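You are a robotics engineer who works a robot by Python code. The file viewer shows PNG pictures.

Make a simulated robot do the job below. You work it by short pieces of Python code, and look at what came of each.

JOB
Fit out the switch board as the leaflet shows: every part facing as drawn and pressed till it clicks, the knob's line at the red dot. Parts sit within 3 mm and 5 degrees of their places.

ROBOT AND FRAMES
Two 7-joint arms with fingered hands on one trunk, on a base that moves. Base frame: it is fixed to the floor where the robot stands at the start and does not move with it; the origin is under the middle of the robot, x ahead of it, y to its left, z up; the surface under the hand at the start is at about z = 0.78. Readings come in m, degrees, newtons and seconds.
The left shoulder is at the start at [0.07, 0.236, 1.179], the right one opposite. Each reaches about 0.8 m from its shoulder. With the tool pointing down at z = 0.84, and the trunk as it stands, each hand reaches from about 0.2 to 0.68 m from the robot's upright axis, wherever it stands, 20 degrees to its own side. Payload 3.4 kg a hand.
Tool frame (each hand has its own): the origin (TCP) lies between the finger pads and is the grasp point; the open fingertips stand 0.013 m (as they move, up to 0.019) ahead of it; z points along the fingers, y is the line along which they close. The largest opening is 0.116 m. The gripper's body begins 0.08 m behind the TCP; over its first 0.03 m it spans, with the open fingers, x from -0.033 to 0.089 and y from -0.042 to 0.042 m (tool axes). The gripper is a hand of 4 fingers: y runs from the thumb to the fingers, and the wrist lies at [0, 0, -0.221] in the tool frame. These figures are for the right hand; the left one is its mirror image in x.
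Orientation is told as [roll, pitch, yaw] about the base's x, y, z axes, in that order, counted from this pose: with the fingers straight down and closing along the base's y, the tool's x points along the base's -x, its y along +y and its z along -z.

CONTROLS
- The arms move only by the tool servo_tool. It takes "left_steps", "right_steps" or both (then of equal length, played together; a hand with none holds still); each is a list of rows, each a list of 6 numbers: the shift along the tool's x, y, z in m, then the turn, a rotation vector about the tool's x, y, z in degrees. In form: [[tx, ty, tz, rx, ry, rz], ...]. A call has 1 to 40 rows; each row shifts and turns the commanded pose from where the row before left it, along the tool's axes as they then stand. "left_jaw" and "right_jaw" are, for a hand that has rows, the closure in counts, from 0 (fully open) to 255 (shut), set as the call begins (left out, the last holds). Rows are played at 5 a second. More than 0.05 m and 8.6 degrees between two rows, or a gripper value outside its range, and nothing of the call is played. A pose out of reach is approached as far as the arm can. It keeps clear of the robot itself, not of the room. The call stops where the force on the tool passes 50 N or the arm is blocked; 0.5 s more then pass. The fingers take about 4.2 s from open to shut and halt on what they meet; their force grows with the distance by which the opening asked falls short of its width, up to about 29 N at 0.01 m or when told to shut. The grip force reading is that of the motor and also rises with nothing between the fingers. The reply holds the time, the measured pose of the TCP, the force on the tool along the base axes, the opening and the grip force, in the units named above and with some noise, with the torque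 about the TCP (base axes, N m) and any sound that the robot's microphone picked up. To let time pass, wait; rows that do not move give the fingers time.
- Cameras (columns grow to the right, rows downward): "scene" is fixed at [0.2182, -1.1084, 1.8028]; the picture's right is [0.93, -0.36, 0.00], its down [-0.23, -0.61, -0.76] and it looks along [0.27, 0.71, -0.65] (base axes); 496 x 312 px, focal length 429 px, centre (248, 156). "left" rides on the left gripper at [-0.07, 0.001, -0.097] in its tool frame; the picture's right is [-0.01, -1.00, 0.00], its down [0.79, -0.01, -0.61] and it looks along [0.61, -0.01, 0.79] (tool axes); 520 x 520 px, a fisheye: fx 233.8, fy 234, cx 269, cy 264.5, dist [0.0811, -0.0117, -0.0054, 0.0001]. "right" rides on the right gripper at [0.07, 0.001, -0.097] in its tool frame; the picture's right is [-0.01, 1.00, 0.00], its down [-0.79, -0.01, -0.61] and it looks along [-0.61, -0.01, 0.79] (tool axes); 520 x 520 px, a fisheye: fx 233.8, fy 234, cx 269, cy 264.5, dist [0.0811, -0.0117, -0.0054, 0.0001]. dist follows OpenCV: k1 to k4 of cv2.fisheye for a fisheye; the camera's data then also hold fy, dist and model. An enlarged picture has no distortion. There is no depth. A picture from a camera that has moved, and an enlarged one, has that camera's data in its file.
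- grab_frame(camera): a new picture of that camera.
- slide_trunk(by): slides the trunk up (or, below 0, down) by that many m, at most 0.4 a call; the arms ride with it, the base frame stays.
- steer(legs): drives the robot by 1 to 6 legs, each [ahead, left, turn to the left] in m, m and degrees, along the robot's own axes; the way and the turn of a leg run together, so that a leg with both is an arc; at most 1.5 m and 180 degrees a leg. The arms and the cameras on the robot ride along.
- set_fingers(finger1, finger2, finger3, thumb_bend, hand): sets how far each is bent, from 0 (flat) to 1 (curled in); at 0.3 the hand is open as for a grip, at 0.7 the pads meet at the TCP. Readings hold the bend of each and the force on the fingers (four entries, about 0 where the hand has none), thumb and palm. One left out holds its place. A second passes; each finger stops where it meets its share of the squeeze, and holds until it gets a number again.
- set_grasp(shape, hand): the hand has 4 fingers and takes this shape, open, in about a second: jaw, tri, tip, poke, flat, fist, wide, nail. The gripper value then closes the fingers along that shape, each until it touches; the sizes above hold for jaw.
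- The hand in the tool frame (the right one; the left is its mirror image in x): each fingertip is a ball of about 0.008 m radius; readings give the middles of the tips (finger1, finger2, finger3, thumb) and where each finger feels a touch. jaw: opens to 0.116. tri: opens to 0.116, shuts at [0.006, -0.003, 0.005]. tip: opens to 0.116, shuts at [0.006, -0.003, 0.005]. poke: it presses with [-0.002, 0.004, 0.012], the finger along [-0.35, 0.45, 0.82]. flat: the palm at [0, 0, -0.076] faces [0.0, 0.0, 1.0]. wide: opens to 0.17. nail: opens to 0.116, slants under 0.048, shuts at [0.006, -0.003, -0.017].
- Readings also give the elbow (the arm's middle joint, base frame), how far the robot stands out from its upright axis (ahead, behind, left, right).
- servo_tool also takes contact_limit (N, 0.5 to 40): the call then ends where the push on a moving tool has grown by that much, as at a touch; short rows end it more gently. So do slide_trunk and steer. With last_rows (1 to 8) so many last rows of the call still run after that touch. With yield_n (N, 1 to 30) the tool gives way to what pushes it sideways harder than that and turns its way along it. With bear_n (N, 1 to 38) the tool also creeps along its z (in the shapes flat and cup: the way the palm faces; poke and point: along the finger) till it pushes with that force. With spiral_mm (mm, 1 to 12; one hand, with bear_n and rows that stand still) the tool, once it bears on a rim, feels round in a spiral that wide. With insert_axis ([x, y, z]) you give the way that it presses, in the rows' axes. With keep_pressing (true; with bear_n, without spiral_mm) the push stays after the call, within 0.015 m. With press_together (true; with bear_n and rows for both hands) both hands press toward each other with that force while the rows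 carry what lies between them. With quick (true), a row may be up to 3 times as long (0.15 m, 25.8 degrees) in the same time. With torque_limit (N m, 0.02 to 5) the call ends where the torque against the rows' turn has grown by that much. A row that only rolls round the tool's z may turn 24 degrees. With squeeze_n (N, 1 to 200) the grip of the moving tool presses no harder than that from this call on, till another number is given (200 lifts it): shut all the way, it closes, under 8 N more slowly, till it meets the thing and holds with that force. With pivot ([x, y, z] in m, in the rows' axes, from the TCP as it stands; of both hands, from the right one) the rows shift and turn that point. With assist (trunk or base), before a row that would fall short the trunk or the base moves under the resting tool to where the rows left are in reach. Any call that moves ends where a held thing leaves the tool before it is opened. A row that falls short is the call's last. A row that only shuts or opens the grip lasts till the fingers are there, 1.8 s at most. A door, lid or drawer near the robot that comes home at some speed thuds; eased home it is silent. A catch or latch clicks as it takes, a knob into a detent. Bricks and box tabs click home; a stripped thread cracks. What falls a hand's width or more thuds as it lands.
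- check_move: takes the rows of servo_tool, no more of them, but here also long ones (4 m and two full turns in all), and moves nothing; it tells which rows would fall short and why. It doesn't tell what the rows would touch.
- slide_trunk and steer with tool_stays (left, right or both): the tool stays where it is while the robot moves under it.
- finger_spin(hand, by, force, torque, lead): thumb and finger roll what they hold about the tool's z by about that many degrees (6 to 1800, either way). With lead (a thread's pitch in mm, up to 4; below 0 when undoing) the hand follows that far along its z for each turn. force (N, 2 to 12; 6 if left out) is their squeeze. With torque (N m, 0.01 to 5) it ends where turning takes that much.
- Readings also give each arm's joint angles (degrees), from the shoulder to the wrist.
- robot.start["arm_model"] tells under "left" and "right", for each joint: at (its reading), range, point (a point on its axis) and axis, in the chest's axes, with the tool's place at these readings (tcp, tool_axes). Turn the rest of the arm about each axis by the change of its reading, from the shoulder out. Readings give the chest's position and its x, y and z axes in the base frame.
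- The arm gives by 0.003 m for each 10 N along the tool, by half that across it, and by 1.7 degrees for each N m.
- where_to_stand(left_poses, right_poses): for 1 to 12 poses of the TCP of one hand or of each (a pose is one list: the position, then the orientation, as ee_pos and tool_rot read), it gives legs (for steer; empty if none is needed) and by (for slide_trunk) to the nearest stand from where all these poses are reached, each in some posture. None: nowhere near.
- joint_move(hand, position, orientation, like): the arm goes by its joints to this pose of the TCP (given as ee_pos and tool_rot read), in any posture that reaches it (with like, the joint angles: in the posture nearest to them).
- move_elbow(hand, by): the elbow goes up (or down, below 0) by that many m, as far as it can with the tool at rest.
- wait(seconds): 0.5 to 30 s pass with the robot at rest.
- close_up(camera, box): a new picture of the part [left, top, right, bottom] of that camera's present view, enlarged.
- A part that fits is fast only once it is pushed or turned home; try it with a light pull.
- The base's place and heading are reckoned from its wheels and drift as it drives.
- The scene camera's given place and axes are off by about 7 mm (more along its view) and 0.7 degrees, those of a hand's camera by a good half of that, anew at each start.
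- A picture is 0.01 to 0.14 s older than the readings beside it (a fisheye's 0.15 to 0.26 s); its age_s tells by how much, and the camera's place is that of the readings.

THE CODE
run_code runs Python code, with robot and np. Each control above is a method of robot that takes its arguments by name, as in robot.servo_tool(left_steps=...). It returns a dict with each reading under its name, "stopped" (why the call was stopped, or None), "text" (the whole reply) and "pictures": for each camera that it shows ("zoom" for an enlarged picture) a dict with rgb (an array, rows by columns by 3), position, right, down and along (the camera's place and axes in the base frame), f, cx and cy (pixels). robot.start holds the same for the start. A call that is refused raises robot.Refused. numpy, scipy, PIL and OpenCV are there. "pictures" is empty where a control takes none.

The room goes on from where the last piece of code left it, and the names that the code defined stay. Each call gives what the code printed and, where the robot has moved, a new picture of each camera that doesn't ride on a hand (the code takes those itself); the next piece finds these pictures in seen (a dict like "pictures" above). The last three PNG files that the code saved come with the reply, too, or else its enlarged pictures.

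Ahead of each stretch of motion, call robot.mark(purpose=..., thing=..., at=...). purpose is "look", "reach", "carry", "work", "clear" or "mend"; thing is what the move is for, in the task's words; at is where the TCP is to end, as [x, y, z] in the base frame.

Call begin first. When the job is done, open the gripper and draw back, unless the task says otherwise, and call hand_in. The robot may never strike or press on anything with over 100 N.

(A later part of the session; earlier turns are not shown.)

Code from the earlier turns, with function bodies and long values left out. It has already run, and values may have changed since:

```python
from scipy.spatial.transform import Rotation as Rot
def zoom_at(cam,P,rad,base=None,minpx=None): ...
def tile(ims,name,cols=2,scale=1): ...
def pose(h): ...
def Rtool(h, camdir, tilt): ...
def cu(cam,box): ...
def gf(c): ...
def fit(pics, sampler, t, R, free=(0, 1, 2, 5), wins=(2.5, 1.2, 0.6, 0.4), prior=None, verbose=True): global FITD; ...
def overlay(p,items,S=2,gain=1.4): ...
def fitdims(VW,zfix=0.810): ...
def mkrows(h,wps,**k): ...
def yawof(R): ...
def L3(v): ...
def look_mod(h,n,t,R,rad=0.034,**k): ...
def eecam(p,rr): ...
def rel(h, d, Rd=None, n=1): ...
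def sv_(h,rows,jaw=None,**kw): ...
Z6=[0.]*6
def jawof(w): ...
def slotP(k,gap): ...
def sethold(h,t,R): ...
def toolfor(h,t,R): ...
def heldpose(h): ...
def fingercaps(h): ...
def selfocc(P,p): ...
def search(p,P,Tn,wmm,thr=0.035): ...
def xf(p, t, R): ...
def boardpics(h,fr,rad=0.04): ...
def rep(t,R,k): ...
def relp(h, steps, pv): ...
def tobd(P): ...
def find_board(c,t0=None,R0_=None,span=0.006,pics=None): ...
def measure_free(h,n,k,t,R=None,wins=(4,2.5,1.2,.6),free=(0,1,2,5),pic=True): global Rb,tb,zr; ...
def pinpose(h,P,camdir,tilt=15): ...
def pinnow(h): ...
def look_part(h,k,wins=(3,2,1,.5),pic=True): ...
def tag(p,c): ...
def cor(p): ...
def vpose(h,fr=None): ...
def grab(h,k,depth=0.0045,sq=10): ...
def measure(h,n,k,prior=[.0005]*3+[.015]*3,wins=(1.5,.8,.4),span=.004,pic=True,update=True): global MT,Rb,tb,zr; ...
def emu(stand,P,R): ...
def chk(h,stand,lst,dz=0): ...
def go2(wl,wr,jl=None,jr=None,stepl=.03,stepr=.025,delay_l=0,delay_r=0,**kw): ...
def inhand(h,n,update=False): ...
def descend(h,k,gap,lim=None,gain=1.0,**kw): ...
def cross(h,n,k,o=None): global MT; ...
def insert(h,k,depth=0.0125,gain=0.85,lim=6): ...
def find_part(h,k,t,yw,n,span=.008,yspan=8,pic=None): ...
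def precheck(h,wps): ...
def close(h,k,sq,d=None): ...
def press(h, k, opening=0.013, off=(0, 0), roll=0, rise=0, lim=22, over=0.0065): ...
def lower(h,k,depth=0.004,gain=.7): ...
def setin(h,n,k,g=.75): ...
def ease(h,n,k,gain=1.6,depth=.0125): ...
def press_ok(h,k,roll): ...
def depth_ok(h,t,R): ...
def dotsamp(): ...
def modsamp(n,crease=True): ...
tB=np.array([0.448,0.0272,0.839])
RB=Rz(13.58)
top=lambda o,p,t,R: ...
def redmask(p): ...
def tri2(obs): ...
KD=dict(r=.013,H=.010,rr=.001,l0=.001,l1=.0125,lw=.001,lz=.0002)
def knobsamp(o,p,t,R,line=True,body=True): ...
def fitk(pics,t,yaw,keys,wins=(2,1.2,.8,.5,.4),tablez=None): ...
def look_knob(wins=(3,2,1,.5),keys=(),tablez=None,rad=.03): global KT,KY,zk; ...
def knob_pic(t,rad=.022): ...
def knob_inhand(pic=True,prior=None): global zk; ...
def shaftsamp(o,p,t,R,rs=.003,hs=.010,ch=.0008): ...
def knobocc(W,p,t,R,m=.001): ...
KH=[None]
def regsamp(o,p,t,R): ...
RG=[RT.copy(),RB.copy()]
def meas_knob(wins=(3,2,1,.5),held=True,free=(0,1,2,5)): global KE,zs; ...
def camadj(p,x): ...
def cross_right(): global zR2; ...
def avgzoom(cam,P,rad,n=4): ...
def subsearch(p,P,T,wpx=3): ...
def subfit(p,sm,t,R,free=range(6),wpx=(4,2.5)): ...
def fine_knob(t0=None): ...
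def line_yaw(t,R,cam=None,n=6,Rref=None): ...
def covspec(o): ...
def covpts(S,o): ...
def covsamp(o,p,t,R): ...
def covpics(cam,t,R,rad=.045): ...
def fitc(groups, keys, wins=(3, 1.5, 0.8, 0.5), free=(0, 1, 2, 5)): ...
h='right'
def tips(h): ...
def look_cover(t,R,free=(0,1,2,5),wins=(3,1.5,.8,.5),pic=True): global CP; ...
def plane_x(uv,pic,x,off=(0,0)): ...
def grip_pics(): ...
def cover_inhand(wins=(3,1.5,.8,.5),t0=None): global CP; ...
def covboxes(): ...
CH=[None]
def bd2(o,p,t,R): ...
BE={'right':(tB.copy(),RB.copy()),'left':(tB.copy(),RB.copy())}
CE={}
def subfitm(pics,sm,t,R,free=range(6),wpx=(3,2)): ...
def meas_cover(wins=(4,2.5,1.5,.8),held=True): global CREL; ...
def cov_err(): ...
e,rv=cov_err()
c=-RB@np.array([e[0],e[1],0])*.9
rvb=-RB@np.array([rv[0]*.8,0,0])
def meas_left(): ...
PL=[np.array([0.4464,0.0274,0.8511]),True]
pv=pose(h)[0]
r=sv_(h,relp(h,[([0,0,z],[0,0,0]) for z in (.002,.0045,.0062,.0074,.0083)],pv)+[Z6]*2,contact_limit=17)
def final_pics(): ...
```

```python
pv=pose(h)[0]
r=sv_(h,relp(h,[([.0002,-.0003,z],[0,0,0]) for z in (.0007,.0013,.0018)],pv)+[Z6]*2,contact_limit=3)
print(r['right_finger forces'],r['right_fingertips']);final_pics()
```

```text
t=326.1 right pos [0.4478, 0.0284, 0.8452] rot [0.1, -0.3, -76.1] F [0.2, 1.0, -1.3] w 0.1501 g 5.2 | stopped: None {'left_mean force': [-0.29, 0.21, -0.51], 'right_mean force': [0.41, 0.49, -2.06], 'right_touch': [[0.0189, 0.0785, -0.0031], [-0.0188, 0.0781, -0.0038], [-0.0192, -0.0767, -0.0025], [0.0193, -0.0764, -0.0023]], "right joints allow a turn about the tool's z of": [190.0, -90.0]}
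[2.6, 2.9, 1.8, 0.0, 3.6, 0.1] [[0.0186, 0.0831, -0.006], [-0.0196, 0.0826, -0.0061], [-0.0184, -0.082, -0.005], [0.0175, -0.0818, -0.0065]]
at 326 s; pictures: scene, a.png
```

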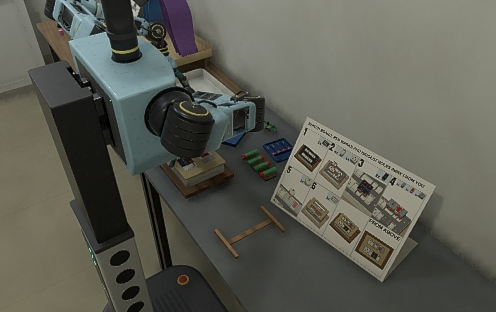

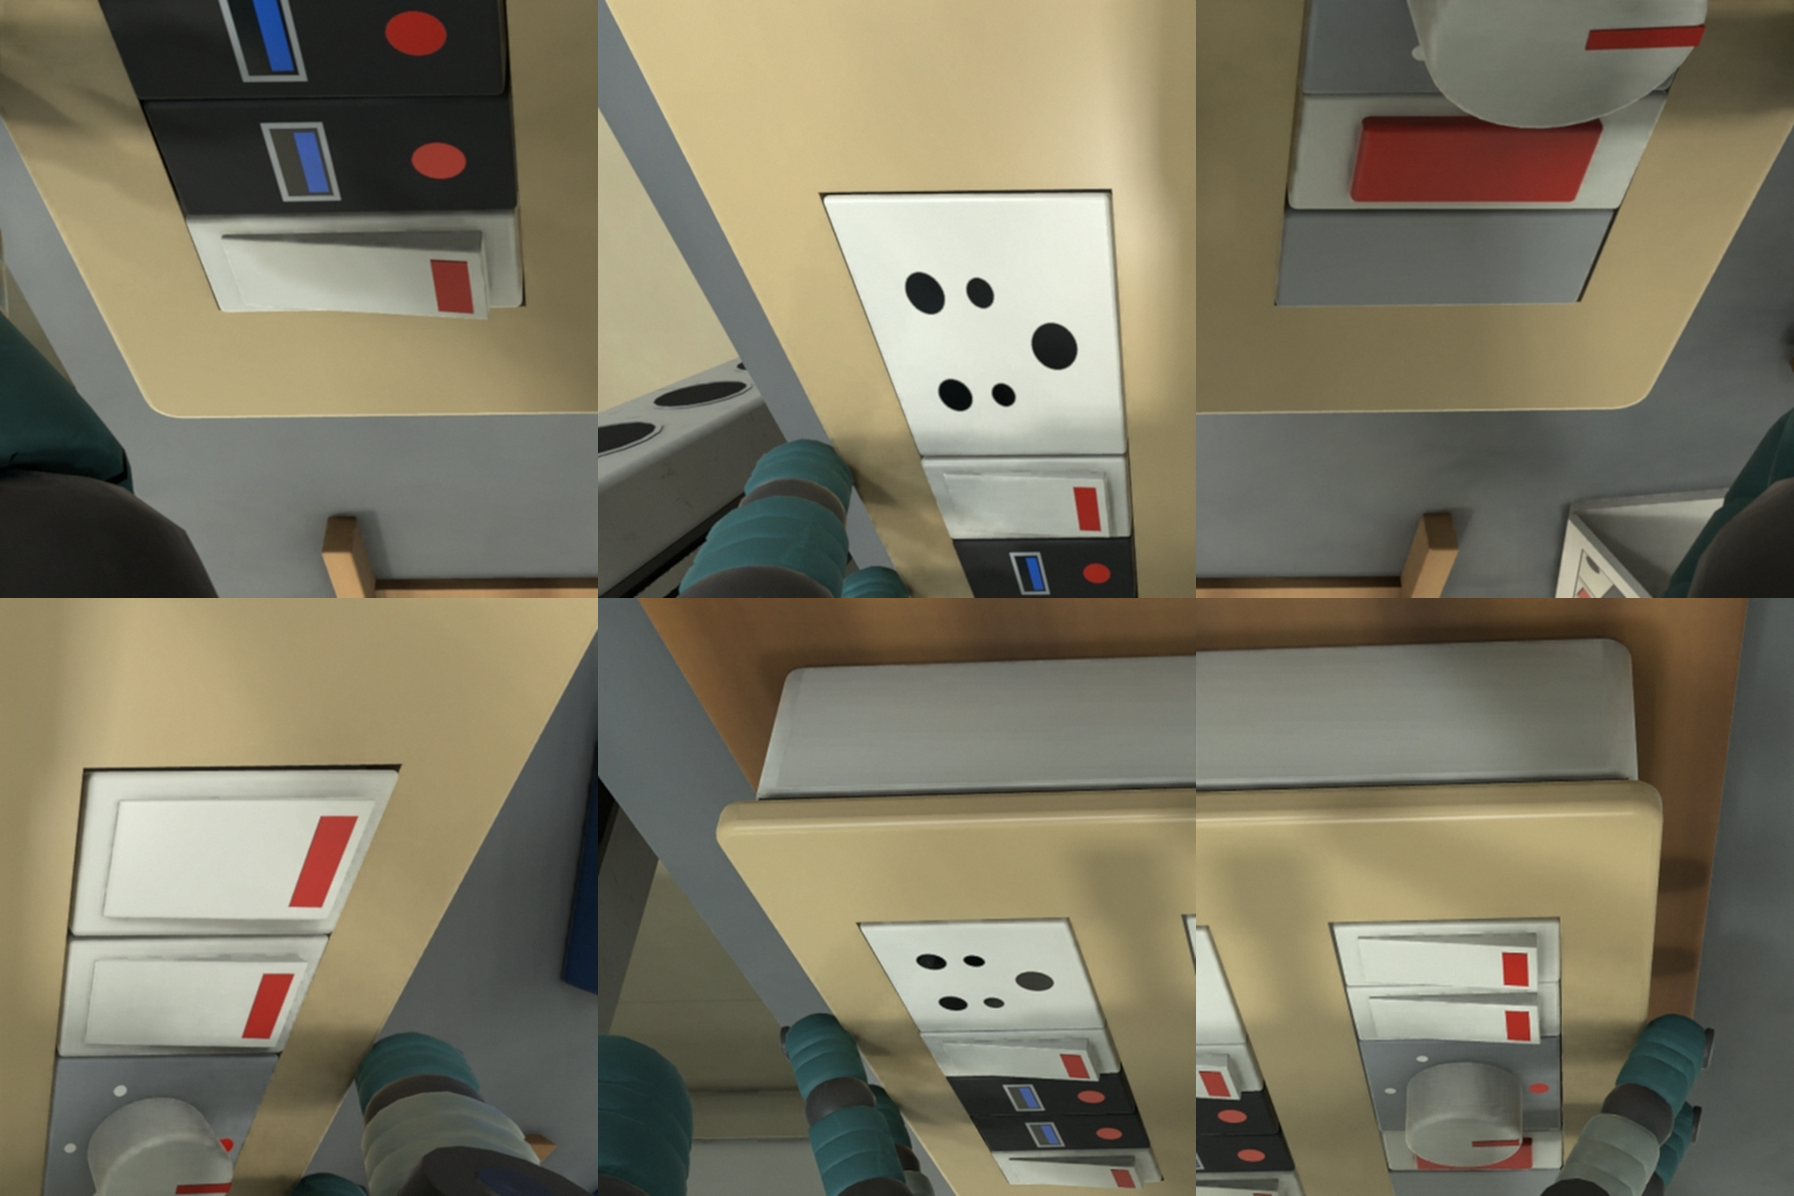

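```python
t,R=heldpose(h);t=t-[0,0,.0025];pics=covpics(h,t,RB,rad=.04)
def covtop(o,p,t,R):
    S=[s for s in covspec(o) if s[0]=='o' and not s[4]];return covpts(S,o)
t,R=fit(pics,covtop,t,RB,free=(0,1,2),wins=(3,2,1));t,R=fit(pics,covtop,t,R,free=range(6),wins=(1,.5,.4))
RG[:]=[t+R@[.035,0,.001],R];KH[0]=(RG[0]+R@[0,0,KD['H']+.0006],R)
za=avgzoom(h,RG[0]+[0,0,.006],.026,5)
def ds(o,p,t,R):
    P,T,w=dotsamp();ok=~knobocc(P@R.T+t,p,*KH[0],m=.0004);return P[ok],T[ok],w[ok]
tr,Rr=fit([za],ds,*RG,free=(0,1),wins=(1,.6,.4));print('regulator top in cover frame (mm)',R.T@(tr-t)*1000)
tk,Rk=fit([za],knobsamp,*KH[0],free=(0,1,2),wins=(1.2,.6,.4));print('knob top in cover frame',R.T@(tk-t)*1000)
print(line_yaw(tk,R,cam=h,Rref=R))
tile([overlay(za,[(ds,tr,Rr),(knobsamp,tk,Rk)],1.6)],'a.png',1)
```

```text
fit t [0.4479 0.0283 0.8499] rpy [ 0.    0.   13.58] n 81 inl 62 med 0.84
fit t [0.4483 0.0285 0.85  ] rpy [-0.14  0.2  13.79] n 81 inl 81 med 0.08
fit t [0.4825 0.0368 0.8509] rpy [-0.14  0.2  13.79] n 56 inl 56 med 0.27
regulator top in cover frame (mm) [35.1706 -0.1717  1.0002]
fit t [0.4822 0.0372 0.8656] rpy [-0.14  0.2  13.79] n 96 inl 84 med 0.35
knob top in cover frame [34.9457  0.2521 15.7734]
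line edges: yaw, offset at centre, n [(np.float64(2.12), np.float64(-1.35), np.int64(40)), (np.float64(2.37), np.float64(1.39), np.int64(40))]
2.245
at 326 s; pictures: a.png
```

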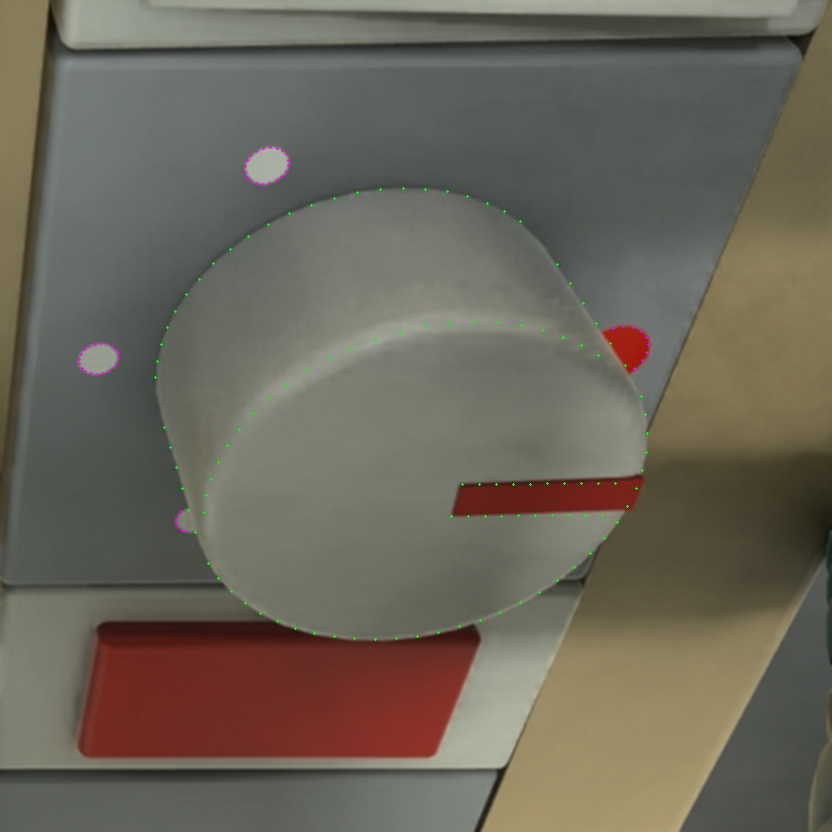

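```python
p0,Ra=pose(h);tg=(np.array([.47,-.12,.98]),Rtool(h,80,0))
robot.mark(purpose='clear',thing='cover plate',at=L3(tg[0]))
rows=[Z6]*2+mkrows(h,[(p0+[0,0,.055],Ra),tg])
c=robot.check_move(right_steps=rows);print(c['text'].split('\n')[0])
if 'every row is in reach' in c['text']:
    r=sv_(h,rows,jaw=0);print(r['right_finger forces'],r['left_width'])
cl=cor(gf('left'));zl=cor(zoom_at('left',tB,.11,cl))
cs=cor(gf('scene'));zleaf=cu('scene',[345,200,425,275])
tile([overlay(zl,[],1.6)[::-1,::-1],overlay(cl,[],1.6)[::-1,::-1]],'a.png',2)
tile([overlay(cor(zleaf),[],2)],'kn1.png',1)
```

```text
every row is in reach
t=329.6 right pos [0.4684, -0.1214, 0.9792] rot [0.3, 0.4, -100.0] F [0.4, -0.2, -0.9] w 0.1700 g 0.0 | stopped: None {"right joints allow a turn about the tool's z of": [220.0, -130.0]}
[0.1, 0.1, 0.1, 0.1, 0.0, 0.1] 0.1158
at 330 s; pictures: scene, a.png, kn1.png
```

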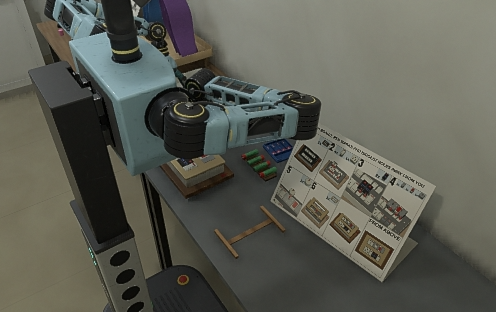

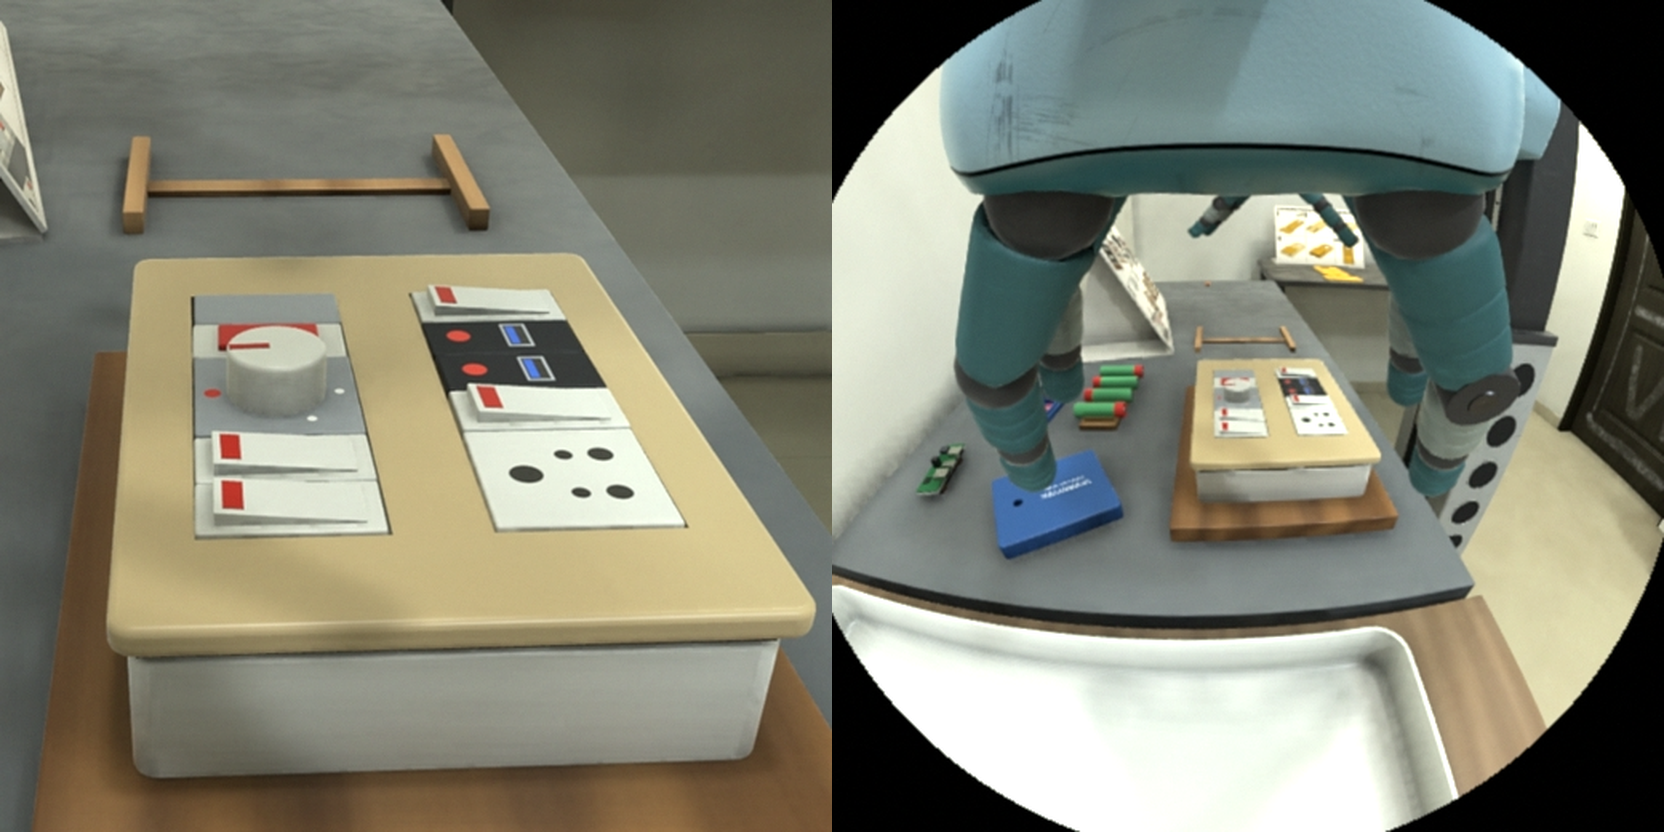

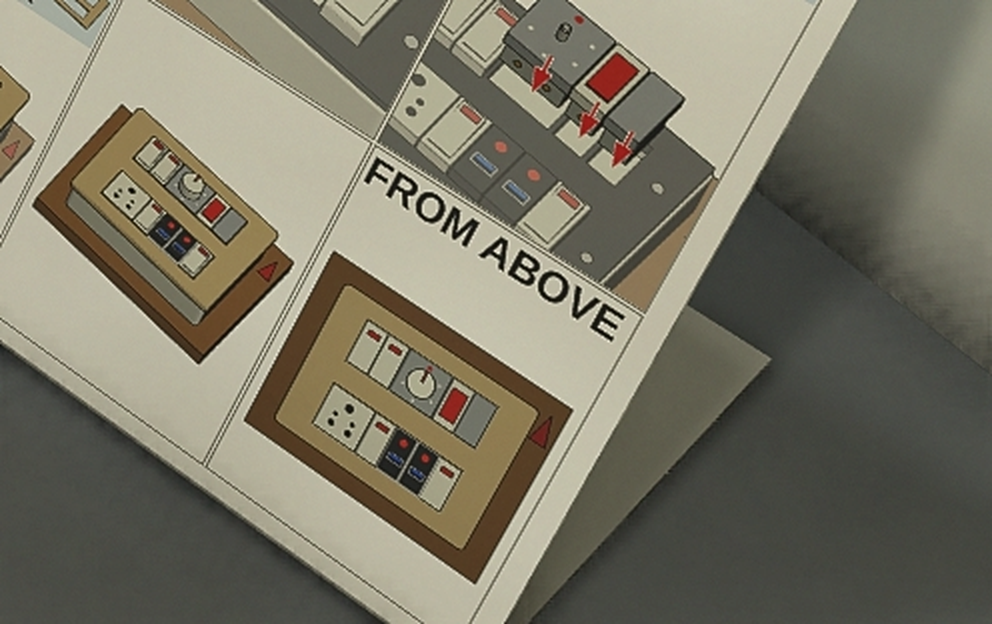

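Request:
hand_in()

```text
Handed in.
```

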